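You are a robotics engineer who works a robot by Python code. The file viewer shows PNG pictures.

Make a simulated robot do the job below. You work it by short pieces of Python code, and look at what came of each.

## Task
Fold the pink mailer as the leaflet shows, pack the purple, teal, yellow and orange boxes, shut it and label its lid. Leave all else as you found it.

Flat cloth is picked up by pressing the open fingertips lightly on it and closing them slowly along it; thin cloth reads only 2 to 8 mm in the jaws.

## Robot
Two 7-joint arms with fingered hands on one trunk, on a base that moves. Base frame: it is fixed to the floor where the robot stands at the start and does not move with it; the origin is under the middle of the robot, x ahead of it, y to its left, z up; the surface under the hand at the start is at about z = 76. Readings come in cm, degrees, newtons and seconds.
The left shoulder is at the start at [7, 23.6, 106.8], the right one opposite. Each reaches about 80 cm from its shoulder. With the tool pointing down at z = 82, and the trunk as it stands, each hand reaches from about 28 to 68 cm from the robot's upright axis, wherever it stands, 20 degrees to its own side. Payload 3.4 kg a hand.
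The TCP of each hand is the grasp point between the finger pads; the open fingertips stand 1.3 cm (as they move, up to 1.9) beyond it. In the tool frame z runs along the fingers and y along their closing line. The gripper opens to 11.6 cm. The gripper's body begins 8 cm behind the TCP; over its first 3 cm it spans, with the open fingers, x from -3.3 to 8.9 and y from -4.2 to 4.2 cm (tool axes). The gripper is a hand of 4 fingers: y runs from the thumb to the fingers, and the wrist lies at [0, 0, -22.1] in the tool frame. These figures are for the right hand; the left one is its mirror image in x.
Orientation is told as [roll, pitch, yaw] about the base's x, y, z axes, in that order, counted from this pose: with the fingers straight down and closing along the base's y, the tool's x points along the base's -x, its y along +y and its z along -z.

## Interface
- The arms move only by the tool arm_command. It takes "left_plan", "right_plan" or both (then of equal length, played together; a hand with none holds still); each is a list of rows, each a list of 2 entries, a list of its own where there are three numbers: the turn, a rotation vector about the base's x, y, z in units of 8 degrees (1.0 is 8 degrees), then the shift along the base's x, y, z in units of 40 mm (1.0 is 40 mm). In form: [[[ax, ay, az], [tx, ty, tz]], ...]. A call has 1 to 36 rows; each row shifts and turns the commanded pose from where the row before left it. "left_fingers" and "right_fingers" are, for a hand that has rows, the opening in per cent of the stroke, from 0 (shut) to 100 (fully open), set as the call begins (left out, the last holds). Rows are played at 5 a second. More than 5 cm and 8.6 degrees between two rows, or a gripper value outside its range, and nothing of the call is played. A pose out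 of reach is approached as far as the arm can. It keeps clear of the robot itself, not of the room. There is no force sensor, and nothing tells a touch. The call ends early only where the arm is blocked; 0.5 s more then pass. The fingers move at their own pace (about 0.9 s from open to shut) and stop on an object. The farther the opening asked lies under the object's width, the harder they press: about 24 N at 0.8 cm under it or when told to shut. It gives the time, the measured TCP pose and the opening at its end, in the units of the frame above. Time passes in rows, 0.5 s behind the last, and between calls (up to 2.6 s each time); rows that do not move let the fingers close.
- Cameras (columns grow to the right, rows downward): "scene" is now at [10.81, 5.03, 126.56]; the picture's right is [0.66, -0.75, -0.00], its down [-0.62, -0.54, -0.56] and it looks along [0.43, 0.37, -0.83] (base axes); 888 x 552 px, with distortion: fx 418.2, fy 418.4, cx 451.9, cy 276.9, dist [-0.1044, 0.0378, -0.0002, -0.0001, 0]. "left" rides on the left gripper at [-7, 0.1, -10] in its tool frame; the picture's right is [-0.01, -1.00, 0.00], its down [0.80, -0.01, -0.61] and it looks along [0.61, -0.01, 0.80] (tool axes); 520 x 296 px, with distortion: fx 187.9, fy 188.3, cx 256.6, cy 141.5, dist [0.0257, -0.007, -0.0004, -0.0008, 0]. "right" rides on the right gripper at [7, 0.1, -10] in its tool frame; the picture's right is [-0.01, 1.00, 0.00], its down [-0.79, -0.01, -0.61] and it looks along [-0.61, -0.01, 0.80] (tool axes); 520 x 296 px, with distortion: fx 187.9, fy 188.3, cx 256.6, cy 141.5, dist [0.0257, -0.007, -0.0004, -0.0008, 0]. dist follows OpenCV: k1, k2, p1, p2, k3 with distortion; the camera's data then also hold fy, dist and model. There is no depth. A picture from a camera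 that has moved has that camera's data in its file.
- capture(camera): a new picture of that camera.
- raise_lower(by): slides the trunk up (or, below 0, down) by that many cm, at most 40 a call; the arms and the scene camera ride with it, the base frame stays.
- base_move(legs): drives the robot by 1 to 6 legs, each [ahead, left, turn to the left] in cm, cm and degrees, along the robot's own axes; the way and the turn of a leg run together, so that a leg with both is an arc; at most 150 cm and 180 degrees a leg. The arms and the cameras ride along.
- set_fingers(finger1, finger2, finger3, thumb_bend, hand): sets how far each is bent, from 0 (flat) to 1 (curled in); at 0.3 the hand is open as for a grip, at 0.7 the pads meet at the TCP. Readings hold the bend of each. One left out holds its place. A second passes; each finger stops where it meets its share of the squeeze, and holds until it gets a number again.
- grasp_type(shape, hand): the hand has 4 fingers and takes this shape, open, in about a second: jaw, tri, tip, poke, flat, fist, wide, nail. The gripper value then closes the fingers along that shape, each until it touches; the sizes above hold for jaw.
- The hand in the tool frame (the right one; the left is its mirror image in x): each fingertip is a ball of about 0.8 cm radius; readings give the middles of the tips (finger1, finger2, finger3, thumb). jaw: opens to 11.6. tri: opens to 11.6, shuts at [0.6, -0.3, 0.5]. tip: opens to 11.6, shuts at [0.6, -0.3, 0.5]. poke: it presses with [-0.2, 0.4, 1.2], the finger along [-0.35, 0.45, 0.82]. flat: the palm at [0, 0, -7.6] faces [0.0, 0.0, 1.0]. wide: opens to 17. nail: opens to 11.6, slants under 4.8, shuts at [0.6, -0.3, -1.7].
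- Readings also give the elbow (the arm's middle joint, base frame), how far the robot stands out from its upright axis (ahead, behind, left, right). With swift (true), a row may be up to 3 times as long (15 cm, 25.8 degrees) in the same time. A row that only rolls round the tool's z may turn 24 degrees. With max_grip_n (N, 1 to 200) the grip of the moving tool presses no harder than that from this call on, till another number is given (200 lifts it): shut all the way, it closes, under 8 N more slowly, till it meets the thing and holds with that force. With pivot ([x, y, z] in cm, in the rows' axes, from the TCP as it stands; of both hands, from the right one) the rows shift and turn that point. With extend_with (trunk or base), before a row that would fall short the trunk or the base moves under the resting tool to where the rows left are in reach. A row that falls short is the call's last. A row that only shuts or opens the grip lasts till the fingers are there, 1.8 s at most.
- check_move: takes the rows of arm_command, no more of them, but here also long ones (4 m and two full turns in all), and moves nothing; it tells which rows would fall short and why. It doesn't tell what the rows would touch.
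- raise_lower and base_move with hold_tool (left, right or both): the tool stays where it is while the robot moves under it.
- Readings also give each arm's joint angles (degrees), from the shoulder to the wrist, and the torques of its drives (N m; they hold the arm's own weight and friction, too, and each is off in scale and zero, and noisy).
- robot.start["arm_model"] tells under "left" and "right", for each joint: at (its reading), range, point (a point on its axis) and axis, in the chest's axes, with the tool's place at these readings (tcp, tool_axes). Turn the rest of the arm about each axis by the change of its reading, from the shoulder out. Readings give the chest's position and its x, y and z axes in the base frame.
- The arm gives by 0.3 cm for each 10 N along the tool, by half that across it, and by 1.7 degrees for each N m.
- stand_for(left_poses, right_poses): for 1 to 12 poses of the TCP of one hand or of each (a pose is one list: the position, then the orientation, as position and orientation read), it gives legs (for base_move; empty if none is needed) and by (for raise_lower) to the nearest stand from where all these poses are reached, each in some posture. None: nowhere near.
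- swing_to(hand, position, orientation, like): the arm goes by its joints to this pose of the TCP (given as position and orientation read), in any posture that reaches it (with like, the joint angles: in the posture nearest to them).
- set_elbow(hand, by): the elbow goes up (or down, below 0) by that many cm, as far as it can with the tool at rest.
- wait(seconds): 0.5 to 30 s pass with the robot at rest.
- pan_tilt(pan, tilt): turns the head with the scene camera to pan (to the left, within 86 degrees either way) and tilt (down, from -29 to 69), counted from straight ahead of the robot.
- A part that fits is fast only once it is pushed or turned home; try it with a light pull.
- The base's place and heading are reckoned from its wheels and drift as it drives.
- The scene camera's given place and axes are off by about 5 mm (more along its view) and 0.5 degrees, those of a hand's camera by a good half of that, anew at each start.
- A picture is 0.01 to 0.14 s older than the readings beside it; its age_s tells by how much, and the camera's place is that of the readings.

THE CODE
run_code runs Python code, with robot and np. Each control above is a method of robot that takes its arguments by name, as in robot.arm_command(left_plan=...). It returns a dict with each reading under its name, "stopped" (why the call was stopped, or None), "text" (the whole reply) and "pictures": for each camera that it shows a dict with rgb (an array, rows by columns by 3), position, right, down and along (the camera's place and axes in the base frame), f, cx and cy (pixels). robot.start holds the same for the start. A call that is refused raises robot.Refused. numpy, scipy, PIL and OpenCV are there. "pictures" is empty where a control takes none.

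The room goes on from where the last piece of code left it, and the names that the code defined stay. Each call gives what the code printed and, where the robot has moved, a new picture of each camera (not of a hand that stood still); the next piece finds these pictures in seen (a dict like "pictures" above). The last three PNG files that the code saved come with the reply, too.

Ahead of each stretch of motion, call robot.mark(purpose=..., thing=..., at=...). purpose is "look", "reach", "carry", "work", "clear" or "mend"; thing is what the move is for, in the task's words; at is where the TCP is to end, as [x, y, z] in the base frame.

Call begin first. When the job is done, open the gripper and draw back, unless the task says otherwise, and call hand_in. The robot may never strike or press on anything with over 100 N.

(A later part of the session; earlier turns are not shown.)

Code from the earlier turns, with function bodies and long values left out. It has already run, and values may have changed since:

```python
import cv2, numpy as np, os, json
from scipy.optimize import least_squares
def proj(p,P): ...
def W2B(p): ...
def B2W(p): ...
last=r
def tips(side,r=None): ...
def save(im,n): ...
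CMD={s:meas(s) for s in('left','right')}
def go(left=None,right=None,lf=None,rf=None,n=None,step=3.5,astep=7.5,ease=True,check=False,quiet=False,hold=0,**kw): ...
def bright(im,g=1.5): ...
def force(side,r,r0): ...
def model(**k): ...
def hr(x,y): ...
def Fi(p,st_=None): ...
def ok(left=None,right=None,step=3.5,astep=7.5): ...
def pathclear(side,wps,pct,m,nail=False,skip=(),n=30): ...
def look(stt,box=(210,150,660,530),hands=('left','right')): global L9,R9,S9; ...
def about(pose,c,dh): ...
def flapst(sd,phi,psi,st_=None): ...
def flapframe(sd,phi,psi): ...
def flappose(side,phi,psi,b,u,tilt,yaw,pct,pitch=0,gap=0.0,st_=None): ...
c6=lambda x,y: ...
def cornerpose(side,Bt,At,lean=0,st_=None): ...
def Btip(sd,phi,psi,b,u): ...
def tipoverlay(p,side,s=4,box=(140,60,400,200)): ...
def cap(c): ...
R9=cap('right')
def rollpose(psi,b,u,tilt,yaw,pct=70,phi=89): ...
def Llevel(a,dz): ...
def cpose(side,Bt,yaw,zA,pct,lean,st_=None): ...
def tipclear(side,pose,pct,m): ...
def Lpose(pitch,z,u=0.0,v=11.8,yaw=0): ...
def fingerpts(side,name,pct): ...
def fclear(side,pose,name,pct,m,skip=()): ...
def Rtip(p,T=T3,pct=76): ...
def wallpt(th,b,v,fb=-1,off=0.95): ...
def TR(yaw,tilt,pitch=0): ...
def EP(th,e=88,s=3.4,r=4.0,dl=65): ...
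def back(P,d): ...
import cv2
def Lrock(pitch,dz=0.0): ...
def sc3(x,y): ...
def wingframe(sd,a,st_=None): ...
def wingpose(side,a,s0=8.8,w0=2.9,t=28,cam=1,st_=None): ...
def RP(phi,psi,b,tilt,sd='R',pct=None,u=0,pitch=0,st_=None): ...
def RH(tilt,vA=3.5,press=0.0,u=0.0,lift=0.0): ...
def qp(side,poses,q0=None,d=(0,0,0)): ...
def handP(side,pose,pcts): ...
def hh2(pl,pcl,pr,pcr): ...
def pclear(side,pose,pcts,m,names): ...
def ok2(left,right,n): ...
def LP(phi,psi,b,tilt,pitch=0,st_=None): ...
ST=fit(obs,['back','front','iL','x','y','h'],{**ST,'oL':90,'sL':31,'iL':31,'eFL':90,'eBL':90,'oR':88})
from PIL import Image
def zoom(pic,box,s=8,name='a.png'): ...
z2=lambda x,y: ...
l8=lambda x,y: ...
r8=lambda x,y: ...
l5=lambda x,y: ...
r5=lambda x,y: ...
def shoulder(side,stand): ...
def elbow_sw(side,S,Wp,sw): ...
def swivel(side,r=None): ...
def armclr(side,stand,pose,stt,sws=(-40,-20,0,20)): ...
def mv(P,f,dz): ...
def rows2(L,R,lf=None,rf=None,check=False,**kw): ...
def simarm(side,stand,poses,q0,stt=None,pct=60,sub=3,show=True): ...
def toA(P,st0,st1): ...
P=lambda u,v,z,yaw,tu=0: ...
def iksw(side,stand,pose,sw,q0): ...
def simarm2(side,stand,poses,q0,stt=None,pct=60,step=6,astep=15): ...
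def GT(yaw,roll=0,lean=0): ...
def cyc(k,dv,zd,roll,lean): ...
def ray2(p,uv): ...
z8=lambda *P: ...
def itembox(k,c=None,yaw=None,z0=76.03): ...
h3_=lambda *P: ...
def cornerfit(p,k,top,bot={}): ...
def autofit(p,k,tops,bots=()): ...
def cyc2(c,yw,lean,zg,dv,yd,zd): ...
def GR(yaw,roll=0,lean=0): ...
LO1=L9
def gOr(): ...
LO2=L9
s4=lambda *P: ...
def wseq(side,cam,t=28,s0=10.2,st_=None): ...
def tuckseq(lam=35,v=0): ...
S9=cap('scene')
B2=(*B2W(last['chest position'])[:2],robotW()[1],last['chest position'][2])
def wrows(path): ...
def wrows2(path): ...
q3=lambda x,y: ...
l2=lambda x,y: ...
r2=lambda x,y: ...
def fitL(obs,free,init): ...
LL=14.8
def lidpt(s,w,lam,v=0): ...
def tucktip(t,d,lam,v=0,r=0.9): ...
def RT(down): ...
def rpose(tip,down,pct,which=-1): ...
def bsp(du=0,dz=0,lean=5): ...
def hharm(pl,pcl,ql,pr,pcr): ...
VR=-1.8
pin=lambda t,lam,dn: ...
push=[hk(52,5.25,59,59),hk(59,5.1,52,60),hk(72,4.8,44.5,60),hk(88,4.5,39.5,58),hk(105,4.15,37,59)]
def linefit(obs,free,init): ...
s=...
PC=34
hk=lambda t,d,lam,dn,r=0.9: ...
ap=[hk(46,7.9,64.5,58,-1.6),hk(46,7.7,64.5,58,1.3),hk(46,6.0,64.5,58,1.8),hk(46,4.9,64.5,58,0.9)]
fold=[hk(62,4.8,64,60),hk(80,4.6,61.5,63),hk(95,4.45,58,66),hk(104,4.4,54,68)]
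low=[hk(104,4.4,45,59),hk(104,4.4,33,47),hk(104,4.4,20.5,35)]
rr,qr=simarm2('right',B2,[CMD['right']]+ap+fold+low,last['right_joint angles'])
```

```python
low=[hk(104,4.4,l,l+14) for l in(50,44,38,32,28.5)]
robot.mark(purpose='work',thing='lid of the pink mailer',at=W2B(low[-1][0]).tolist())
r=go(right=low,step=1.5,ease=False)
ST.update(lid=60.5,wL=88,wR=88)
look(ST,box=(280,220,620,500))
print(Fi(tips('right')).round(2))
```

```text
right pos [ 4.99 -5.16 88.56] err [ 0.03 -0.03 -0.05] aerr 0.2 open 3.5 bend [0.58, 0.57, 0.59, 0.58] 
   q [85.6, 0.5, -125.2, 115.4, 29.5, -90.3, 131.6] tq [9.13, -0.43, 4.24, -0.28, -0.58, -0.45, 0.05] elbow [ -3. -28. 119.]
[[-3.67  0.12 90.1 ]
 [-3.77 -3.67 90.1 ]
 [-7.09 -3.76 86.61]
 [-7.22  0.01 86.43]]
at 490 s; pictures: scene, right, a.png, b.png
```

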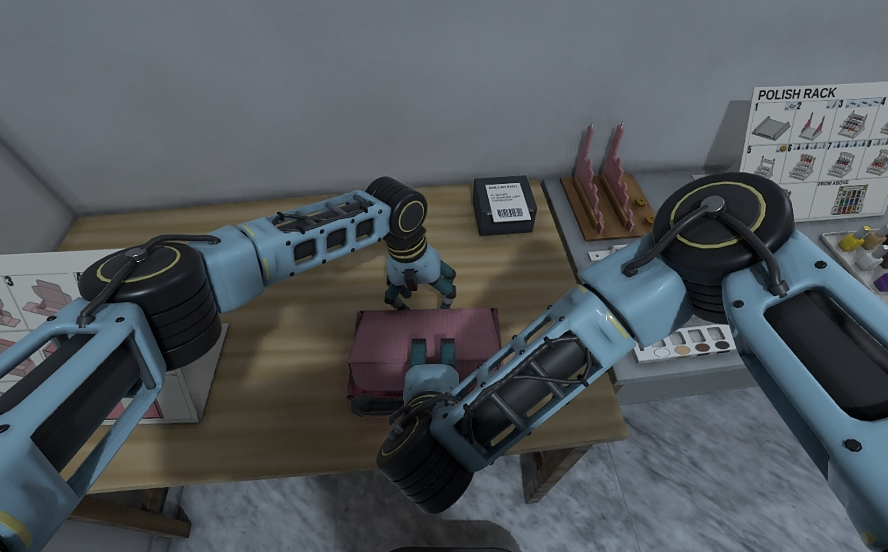

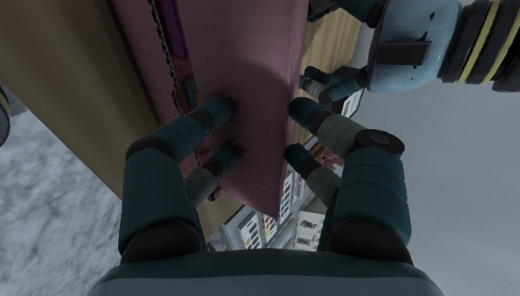

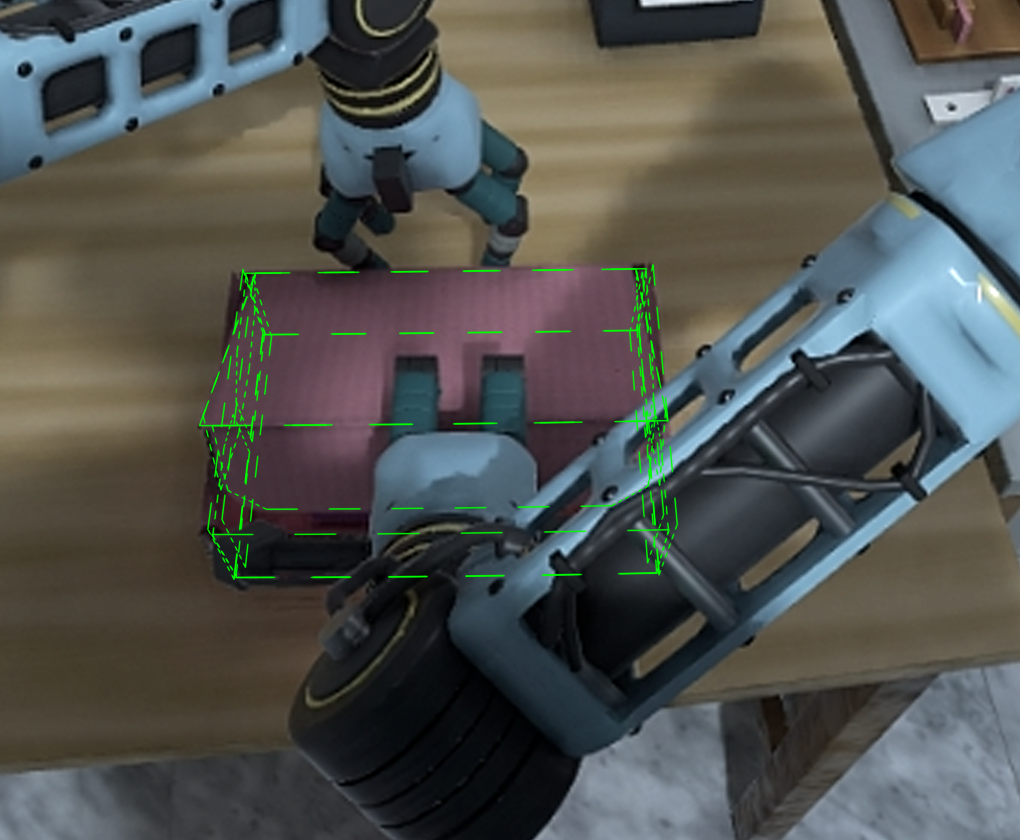

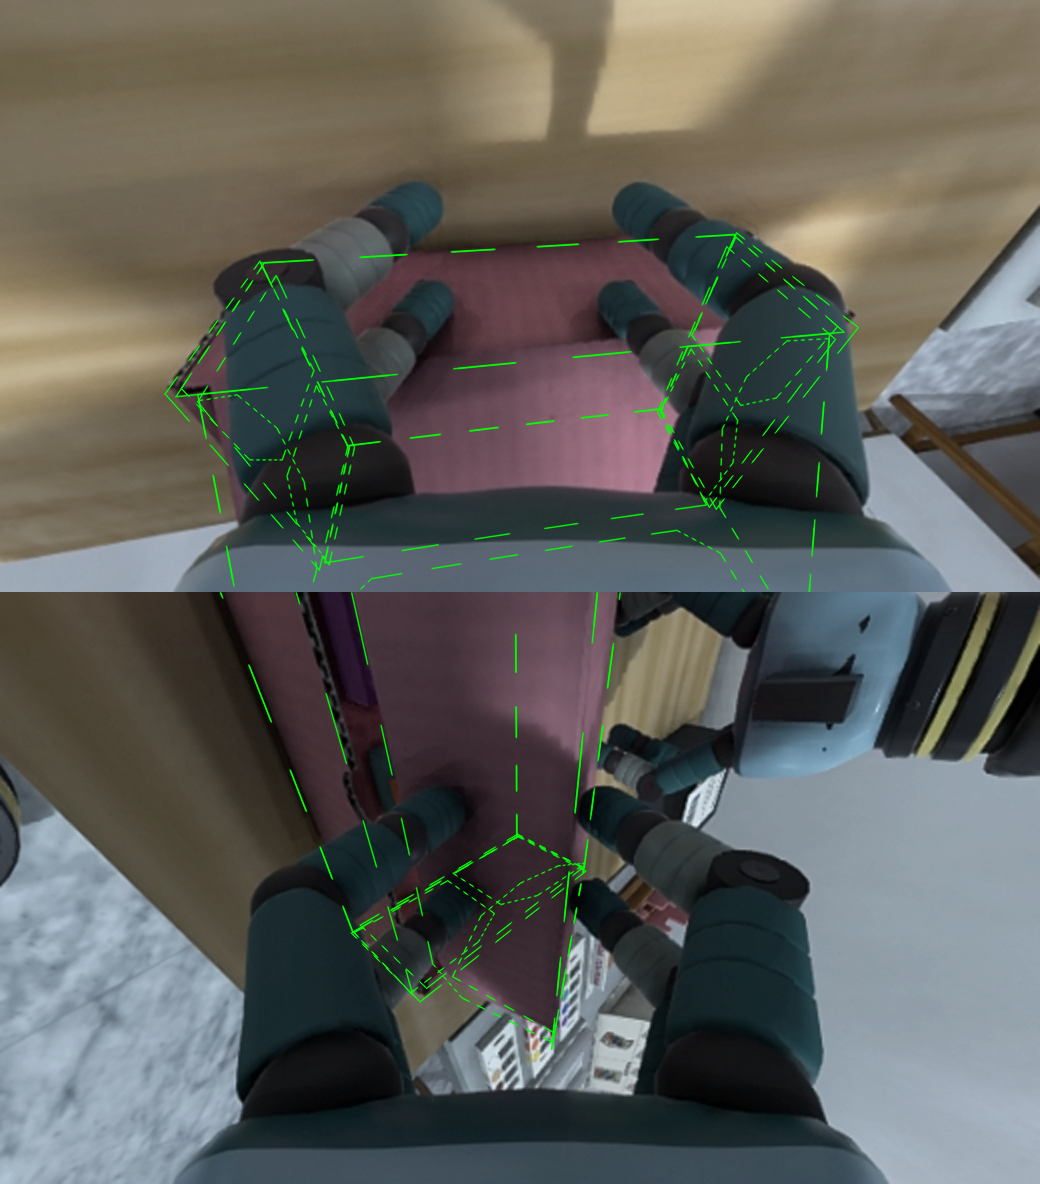

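```python
low=[hk(104,4.4,l,l+14) for l in(25.5,22.5,19.8)]
r=go(right=low,n=3,ease=False)
ST.update(lid=69.2)
look(ST,box=(280,220,620,500))
print(Fi(tips('right')).round(2))
```

```text
right pos [ 4.07 -4.99 86.45] err [-0.22  0.08 -0.06] aerr 0.1 open 3.44 bend [0.57, 0.57, 0.6, 0.58] 
   q [80.0, -5.0, -132.2, 111.3, 20.2, -97.2, 138.0] tq [8.13, -0.61, 3.38, 0.6, -0.12, -0.67, 0.04] elbow [ -3. -26. 117.]
[[-4.85  0.21 88.28]
 [-4.9  -3.65 88.41]
 [-7.71 -3.68 84.34]
 [-7.79  0.17 84.27]]
at 491 s; pictures: scene, right, a.png, b.png
```

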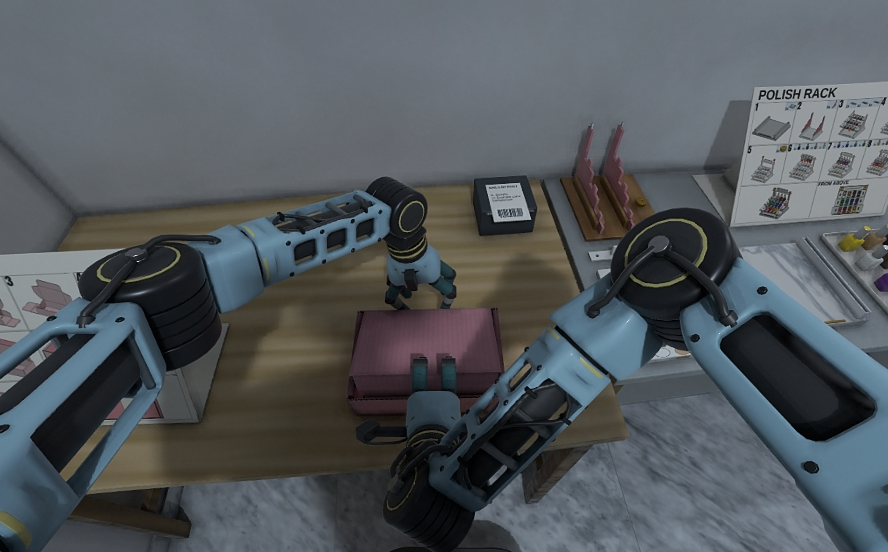

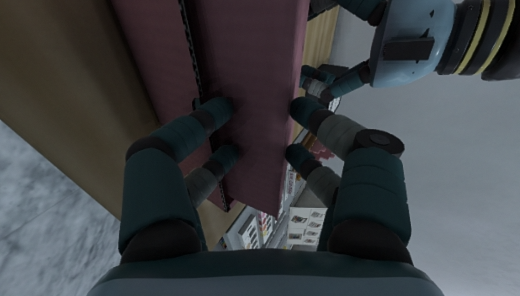

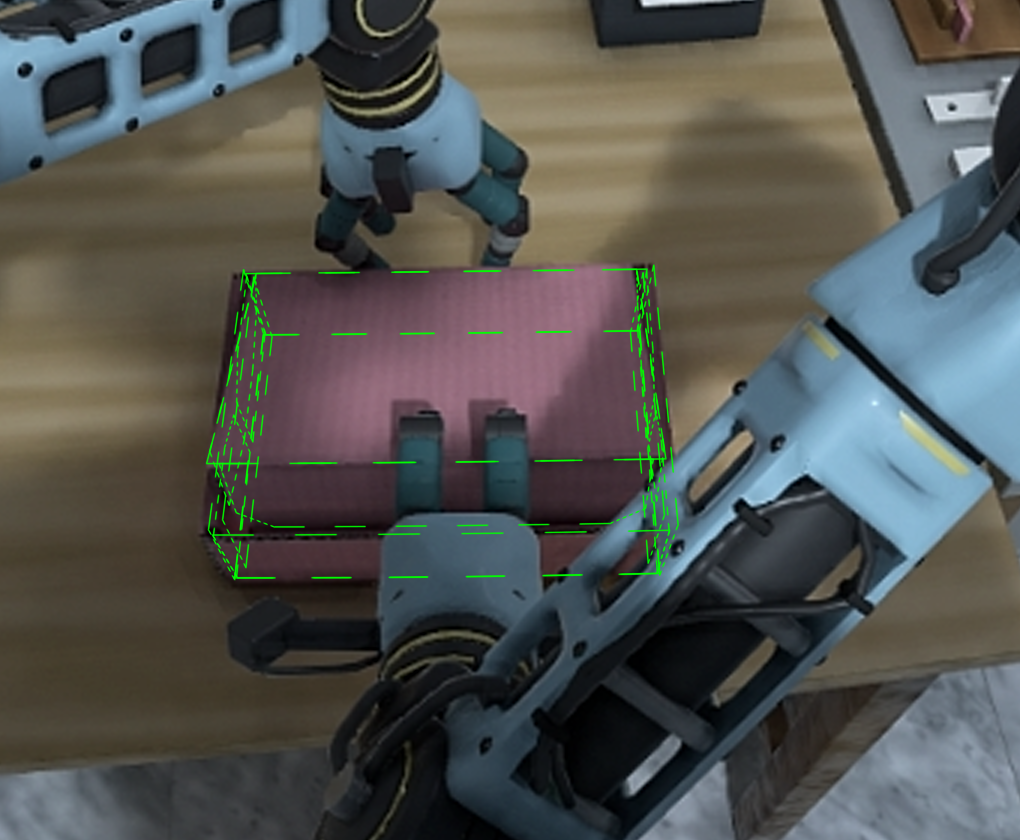

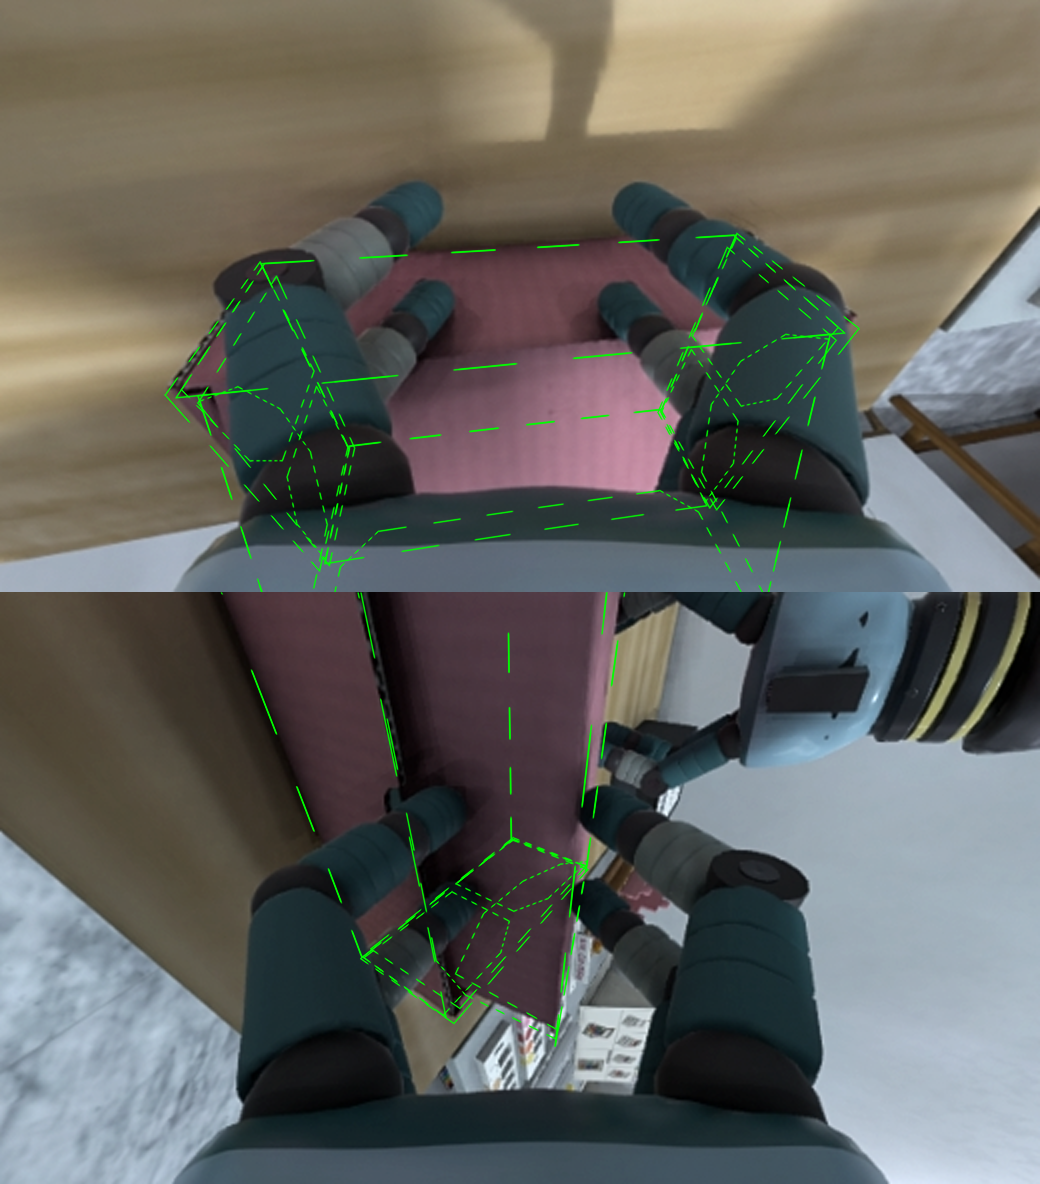

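```python
upp=lambda lam,dn,s=13.3:rpose(lidpt(s,-0.9,lam,VR),dn,PC,1)
seq=[upp(18.5,40),upp(17,46),upp(15,52),upp(12.5,58),upp(9.5,63),upp(6.5,66),upp(3.5,68),upp(1.0,68)]
print(Fi(CMD['right'][0]).round(2),Fi(upp(19.8,33.8)[0]).round(2))
RB=last
if ok(right=seq,step=1.5):
    robot.mark(purpose='work',thing='lid of the pink mailer',at=W2B(seq[-1][0]).tolist())
    r=go(right=seq,n=8,ease=False)
ST.update(lid=88,tuck=88,wL=90,wR=90)
look(ST,box=(280,220,620,500))
print(Fi(tips('right')).round(2))
```

```text
[-6.52 -1.8  86.51] [-6.55 -1.8  86.53]
right pos [ 2.35 -4.81 83.79] err [-0.06  0.09  0.03] aerr 0.2 open 3.78 bend [0.57, 0.56, 0.56, 0.57] 
   q [83.0, 7.0, -118.8, 109.7, 50.1, -73.4, 115.7] tq [8.18, -0.92, 4.98, 1.35, 0.25, 0.39, -0.06] elbow [ -3. -31. 118.]
[[ -5.69   0.24  84.46]
 [ -5.67  -3.59  84.48]
 [-10.86  -3.64  82.25]
 [-10.83   0.17  82.33]]
at 493 s; pictures: scene, right, a.png, b.png
```

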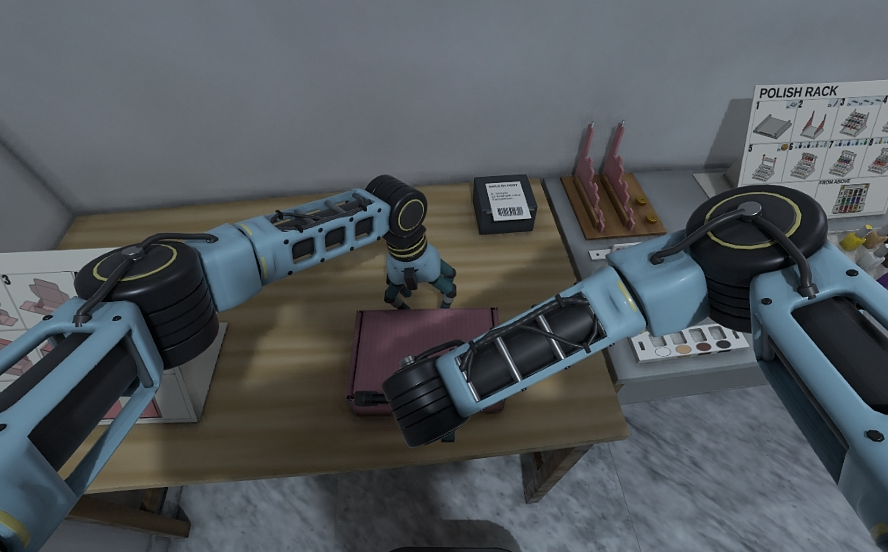

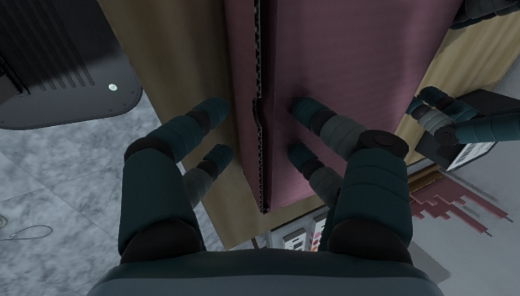

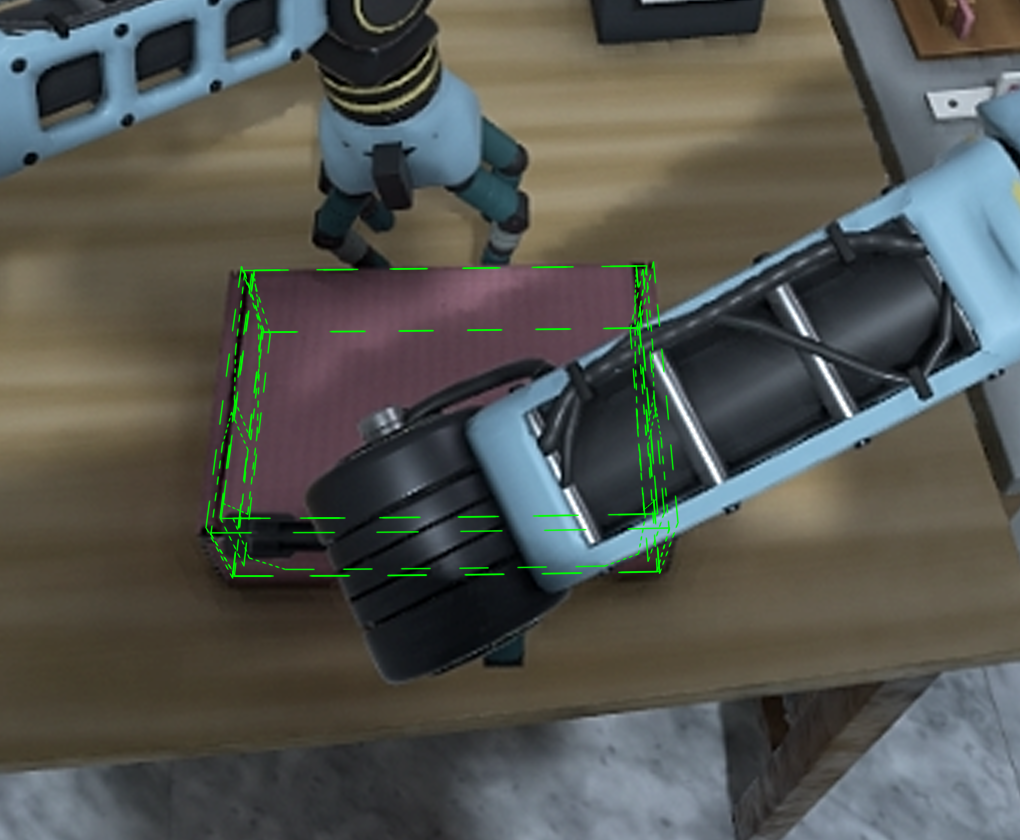

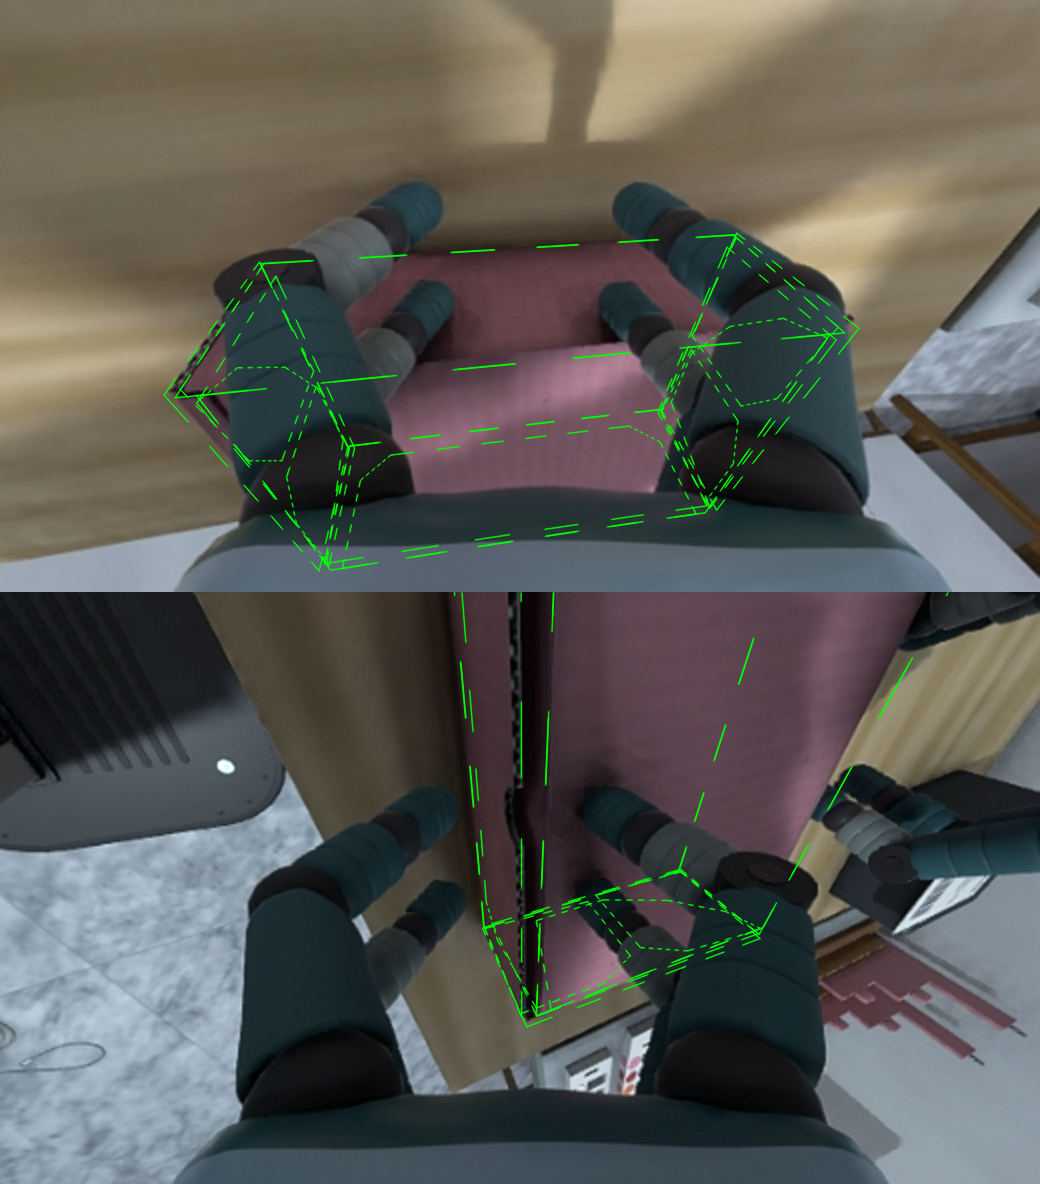

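```python
RB=last
r=go(right=[upp(-1.3,68)],n=2,ease=False)
print('force',force('right',r,RB).round(1),Fi(tips('right')).round(2))
ST.update(lid=89.5)
look(ST,box=(280,220,620,500))
Image.fromarray(bright(R9['rgb'][120:250,200:370],1.8)).resize((1360,1040),Image.LANCZOS).save('c.png')
```

```text
right pos [ 2.31 -4.8  83.17] err [-0.06  0.1  -0.05] aerr 0.3 open 3.73 bend [0.57, 0.58, 0.56, 0.57] 
   q [82.3, 6.9, -119.2, 109.0, 49.4, -72.9, 115.6] tq [8.97, -0.8, 4.76, 0.73, -0.16, 0.12, -0.01] elbow [ -3. -31. 118.]
force [ 1.9 -0.4  0.1] [[ -6.     0.16  83.81]
 [ -5.94  -3.55  83.79]
 [-10.9   -3.63  81.62]
 [-10.87   0.18  81.71]]
at 494 s; pictures: scene, right, a.png, b.png, c.png
```

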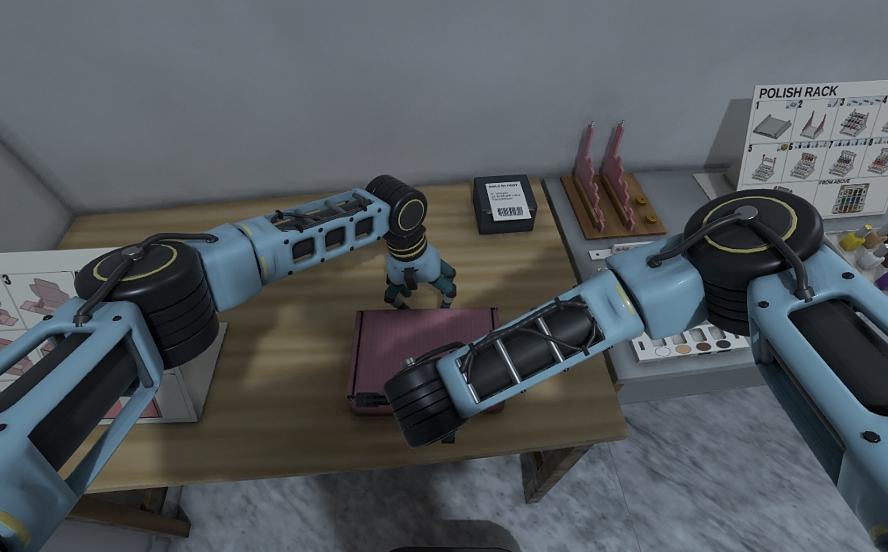

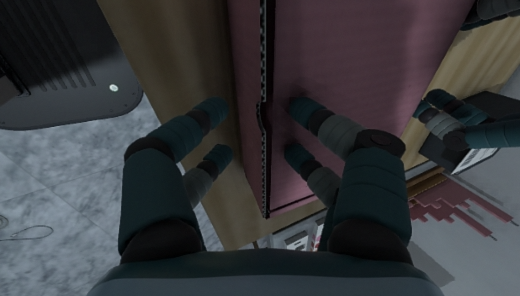

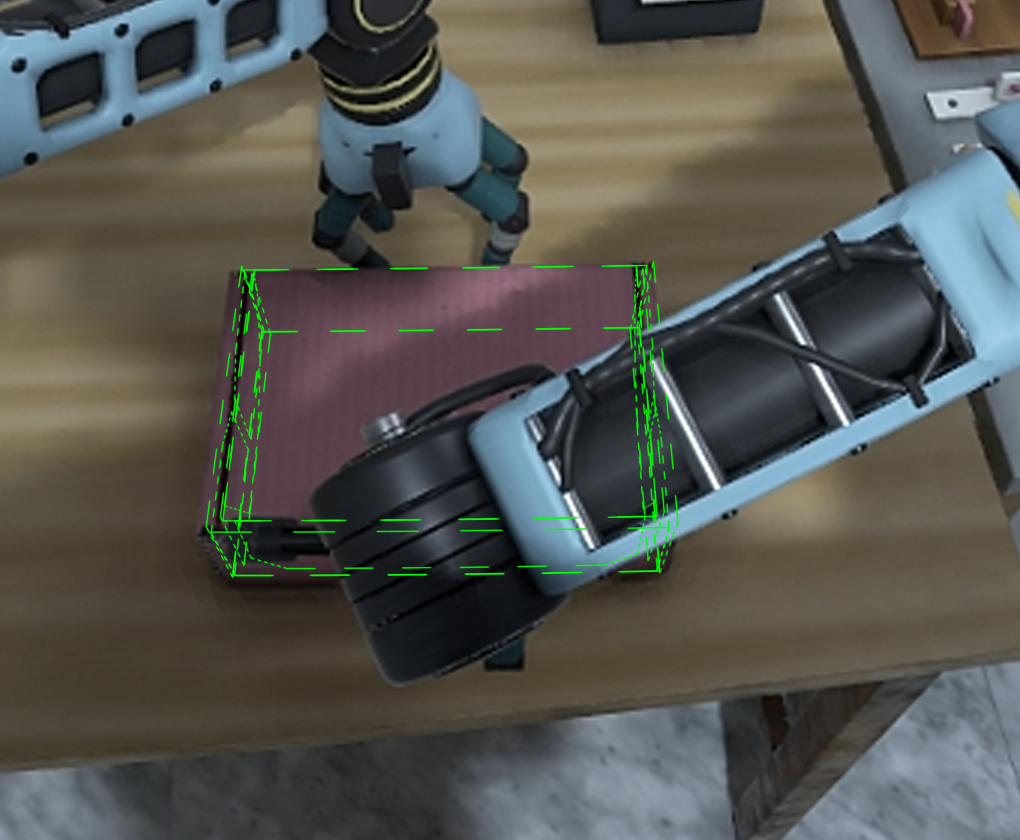

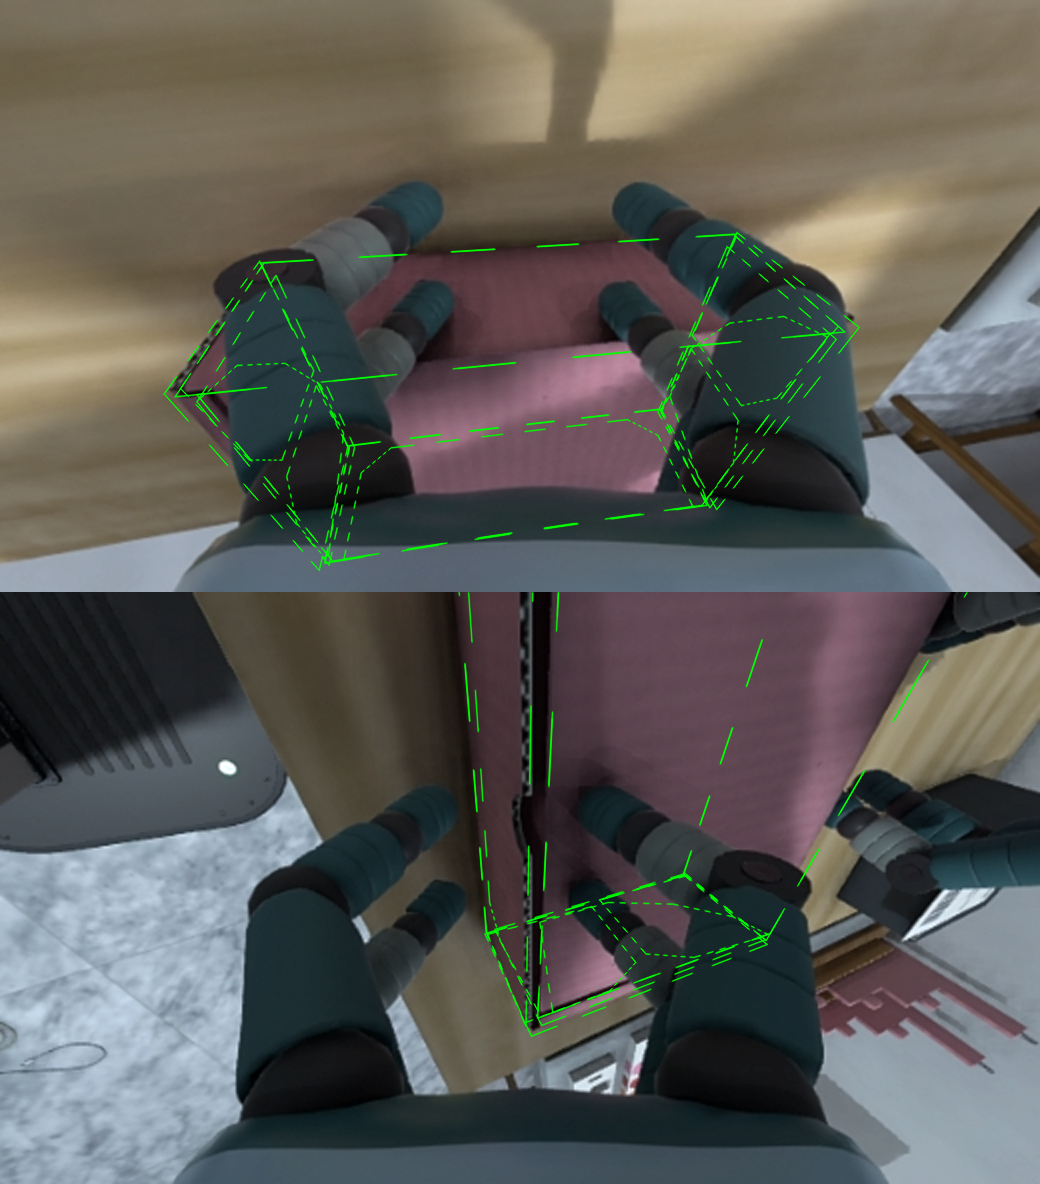

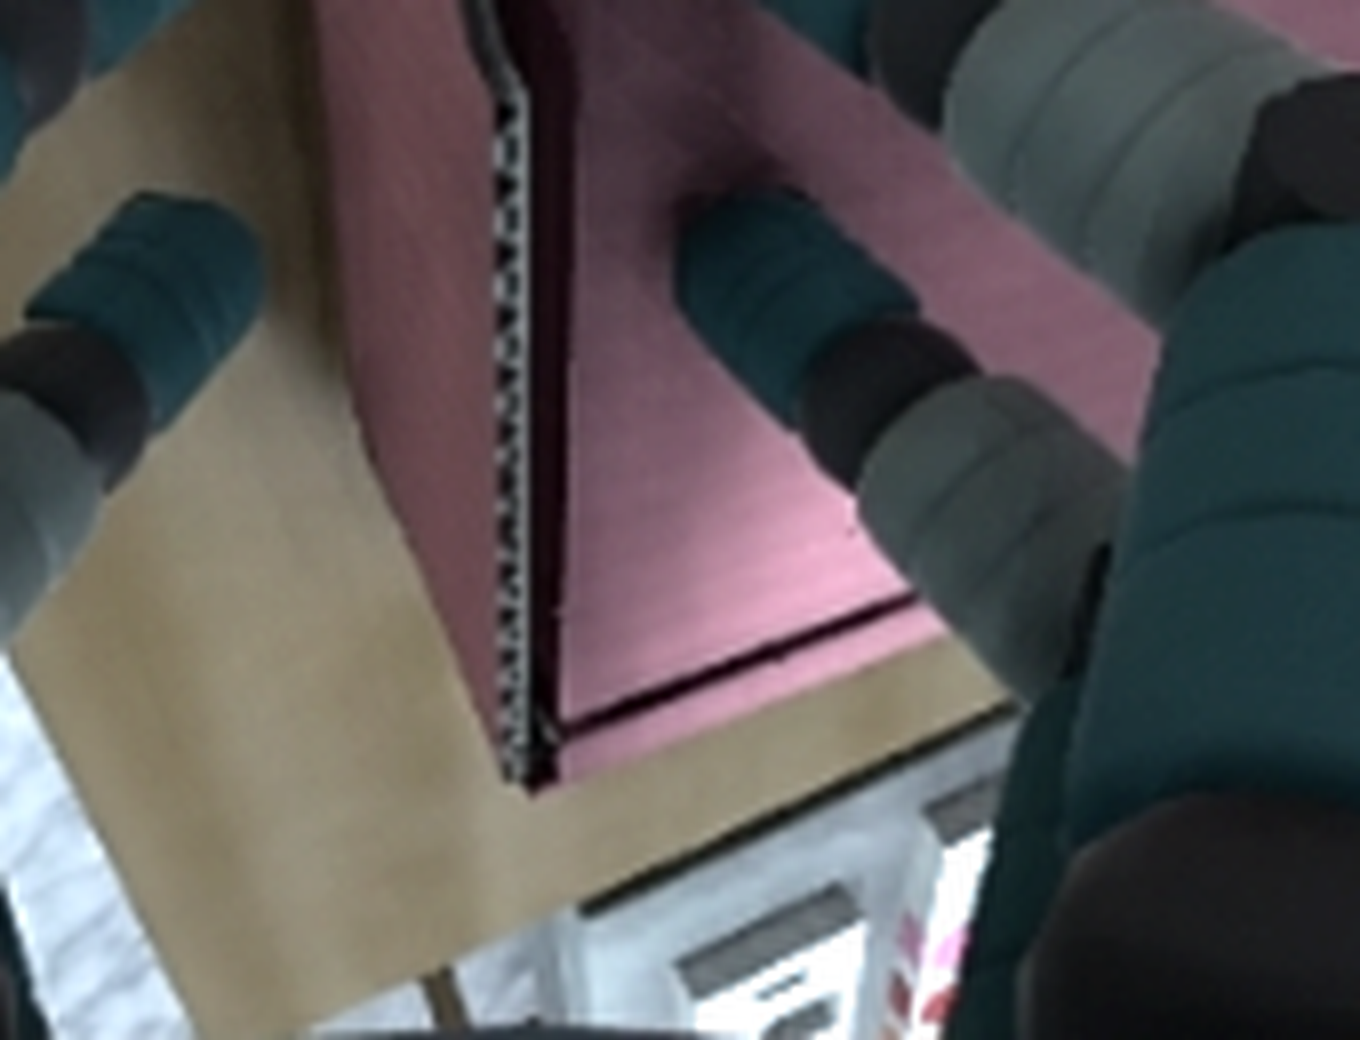

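```python
robot.mark(purpose='clear',thing='lid of the pink mailer',at=W2B(CMD['right'][0]+[0,0,3]).tolist())
r=go(right=[(CMD['right'][0]+[0,0,3],CMD['right'][1])],n=3)
look(ST,box=(280,220,620,500))
Image.fromarray(bright(R9['rgb'][100:230,200:370],1.8)).resize((1360,1040),Image.LANCZOS).save('c.png')
```

```text
right pos [ 2.2  -4.77 86.03] err [-0.17  0.13 -0.19] aerr 0.2 open 3.77 bend [0.57, 0.57, 0.56, 0.57] 
   q [85.1, 8.2, -116.8, 112.3, 52.4, -74.8, 115.0] tq [10.63, -0.44, 5.42, 1.03, -0.18, -0.21, -0.06] elbow [ -3. -31. 119.]
at 495 s; pictures: scene, right, a.png, b.png, c.png
```

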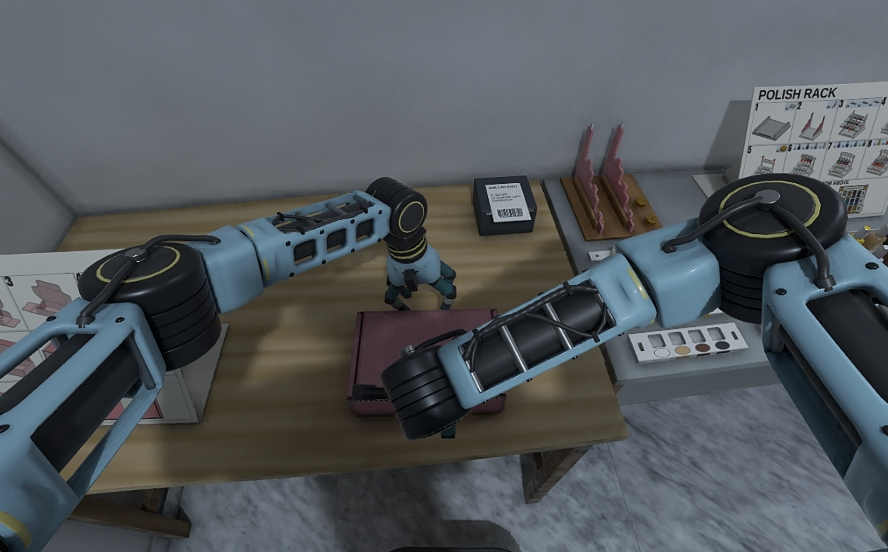

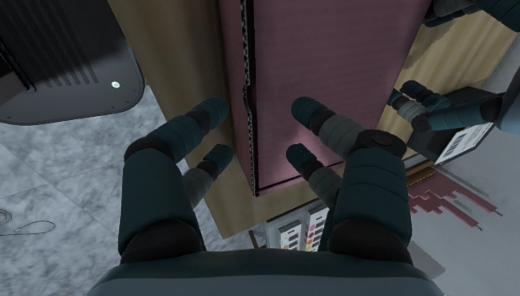

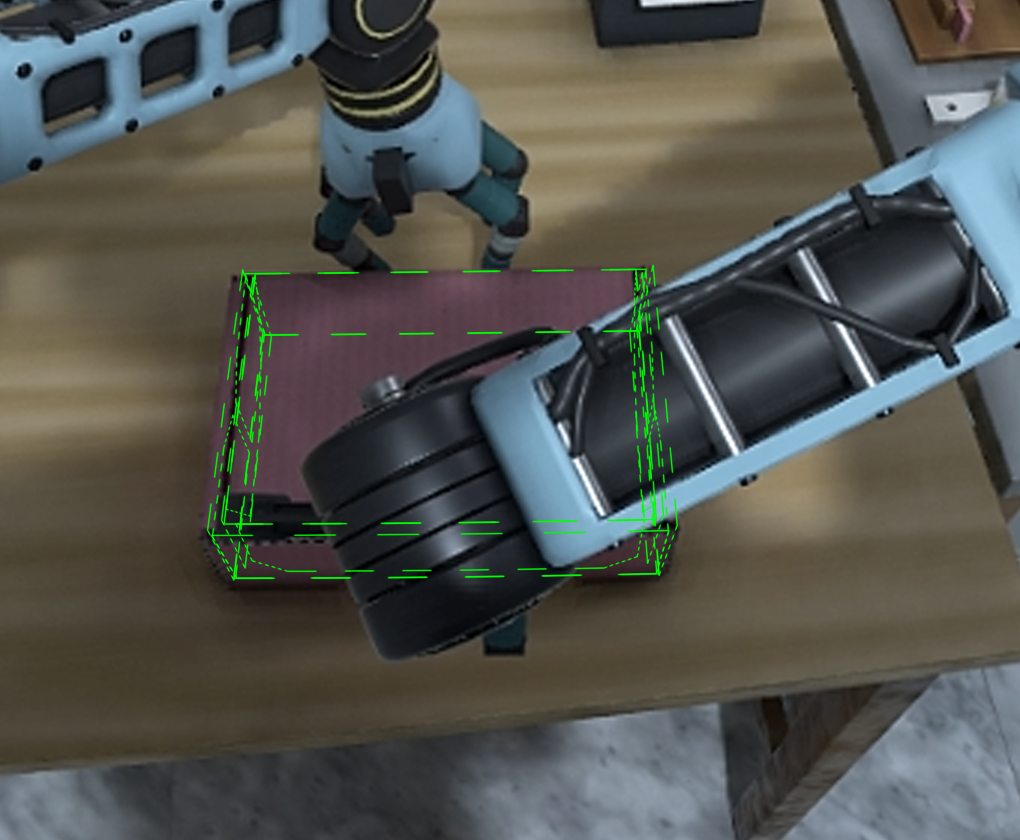

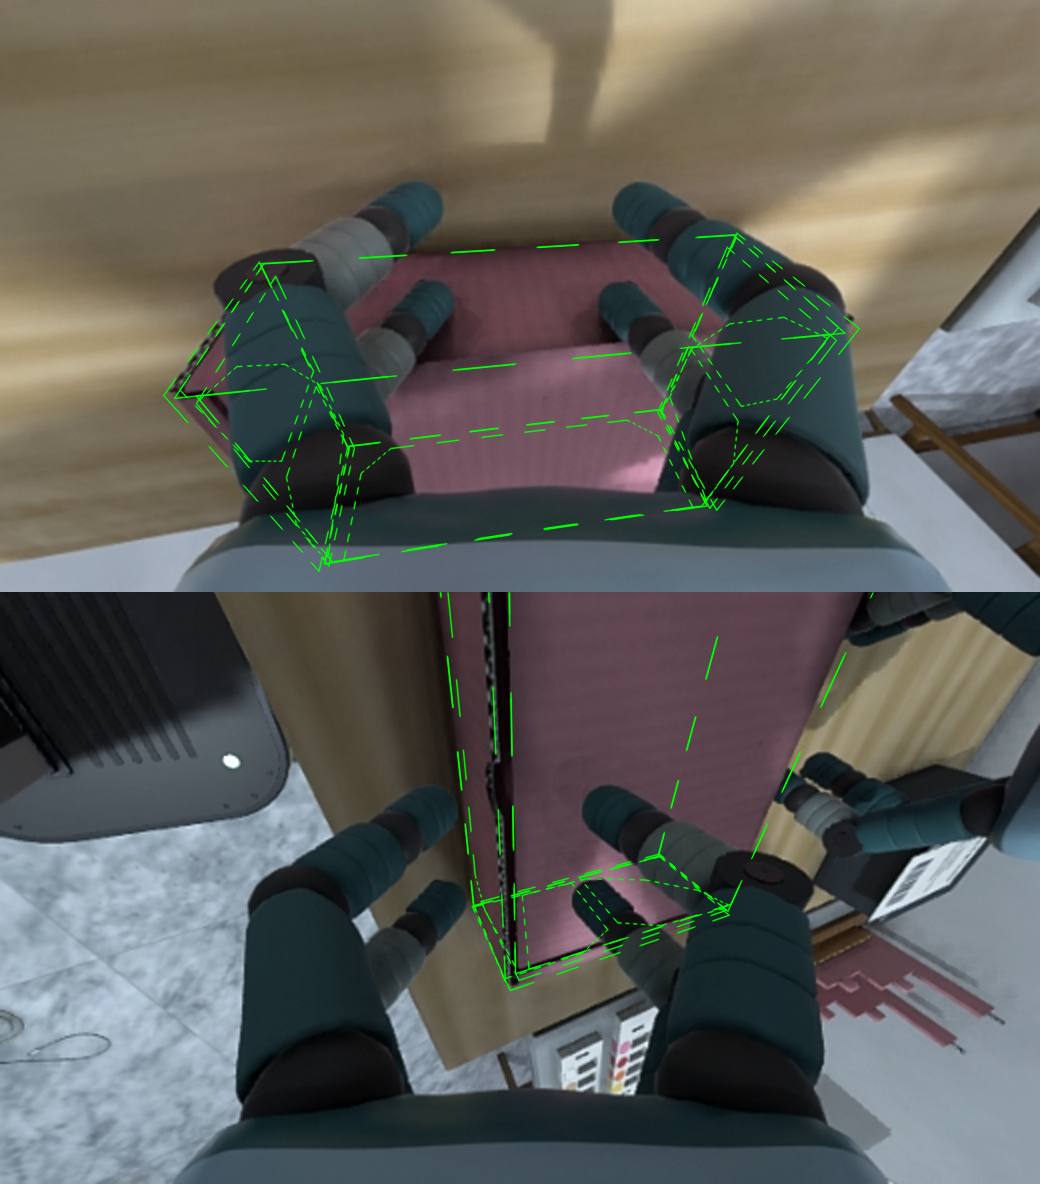

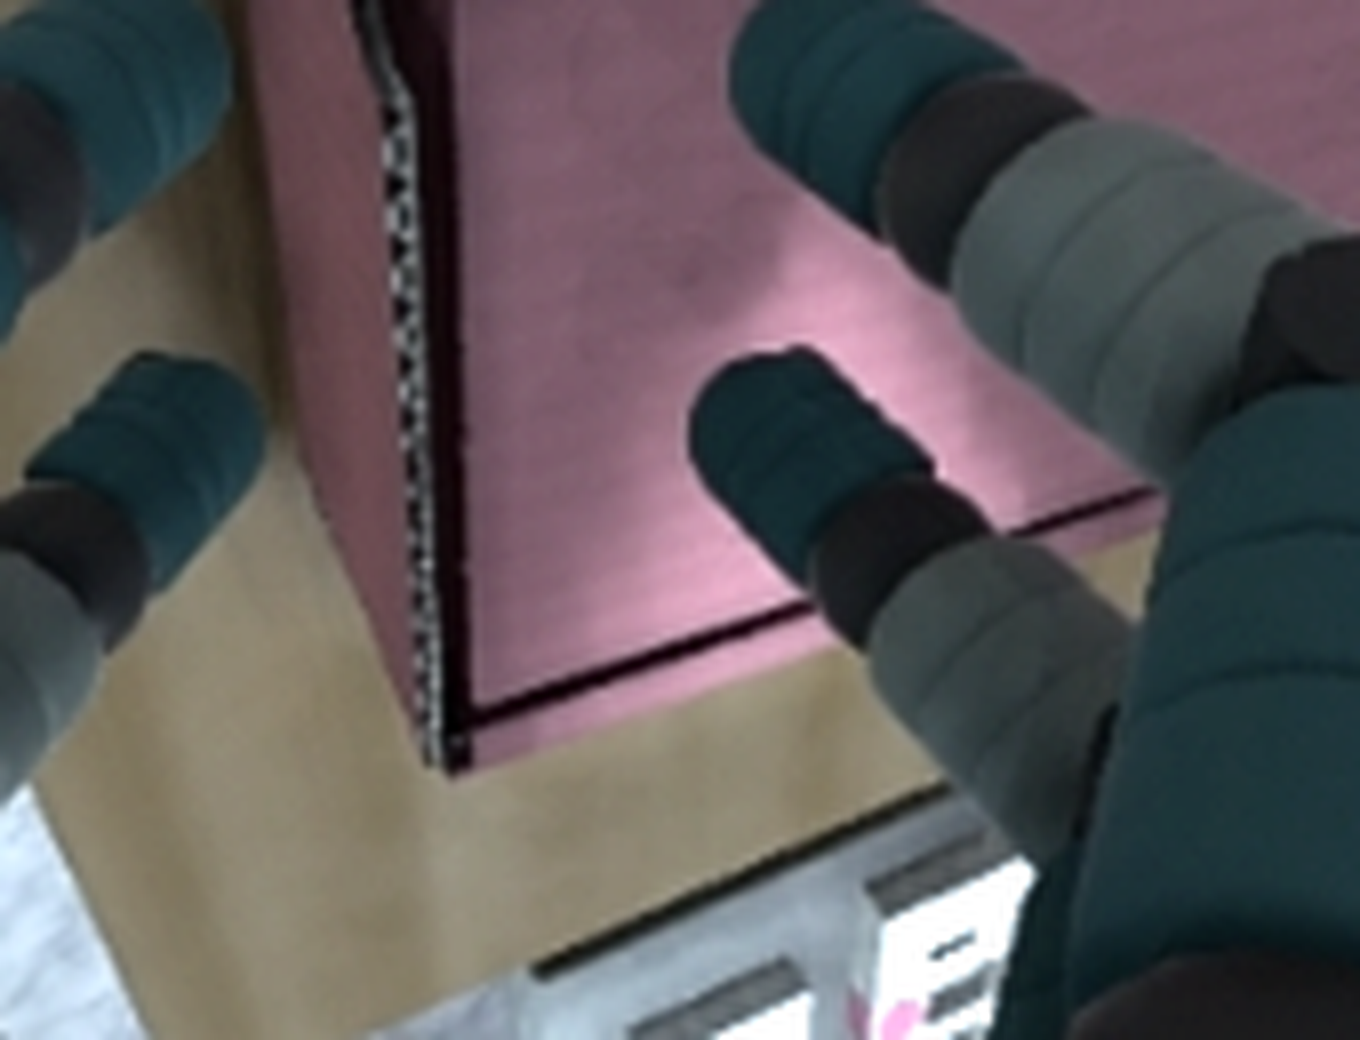

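```python
S9=cap('scene');L9=cap('left');R9=cap('right')
save(cv2.resize(S9['rgb'],None,fx=1.6,fy=1.6,interpolation=cv2.INTER_CUBIC),'a.png')
save(np.vstack([cv2.resize(L9['rgb'],None,fx=2,fy=2),cv2.resize(R9['rgb'],None,fx=2,fy=2)]),'b.png')
save(np.vstack([cv2.resize(LO1['rgb'],None,fx=2,fy=2),cv2.resize(LO2['rgb'],None,fx=2,fy=2)]),'c.png')
print(proj(S9,[W2B([44,-23,83.4])]))
print(B2W(LO1['position']),B2W(LO2['position']),B2W(S9['position']),B2W(L9['position']),B2W(R9['position']))
print(last['text'])
```

```text
[[507.01 201.98]]
[ 33.31  -9.12 107.83] [ 35.46 -11.68  94.73] [-21.22  -4.56 143.27] [28.67 -3.05 91.72] [-0.62  2.78 95.2 ]
clock: 495.0
left_position: [46.88, 22.0, 82.09]
left_orientation: [-7.6, 0.1, 14.4]
left_opening: 5.12
left_shape: jaw
left_bend: [0.52, 0.52, 0.52, 0.53]
left_fingertips: [[-1.93, 3.4, 0.41], [1.81, 3.37, 0.49], [1.88, -3.39, 0.54], [-1.89, -3.48, 0.5]]
left_joint angles: [69.6, 10.7, -92.0, 52.9, 82.9, -68.0, 133.4]
left_joint torques: [17.0, -0.49, 3.93, 1.95, 0.03, 0.03, -0.02]
left_elbow: [19.56, 37.25, 113.7]
right_position: [28.82, 15.2, 86.03]
right_orientation: [21.9, 0.2, -75.9]
right_opening: 3.77
right_shape: jaw
right_bend: [0.57, 0.57, 0.56, 0.57]
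right_fingertips: [[1.92, 2.84, 0.57], [-1.91, 2.77, 0.43], [-1.94, -2.77, 0.54], [1.87, -2.73, 0.48]]
right_joint angles: [85.1, 8.2, -116.8, 112.3, 52.4, -74.8, 115.0]
right_joint torques: [10.63, -0.44, 5.42, 1.03, -0.18, -0.21, -0.06]
right_elbow: [33.03, -11.54, 119.43]
right joints allow a turn about the tool's z of: [130.0, -220.0]
trunk travel left (down, up): [-73.6, 20.4]
robot x, y, heading: [-6.11, 4.49, 13.2]
stands out: [65.2, 26.3, 32.5, 31.8]
chest position: [-5.86, 4.73, 123.0]
chest axes: [[0.9732, 0.2298, -0.0031], [-0.2298, 0.9732, -0.0002], [0.003, 0.0009, 1.0]]
head pan, tilt: [0.1, 51.9]
at 495 s; pictures: a.png, b.png, c.png
```

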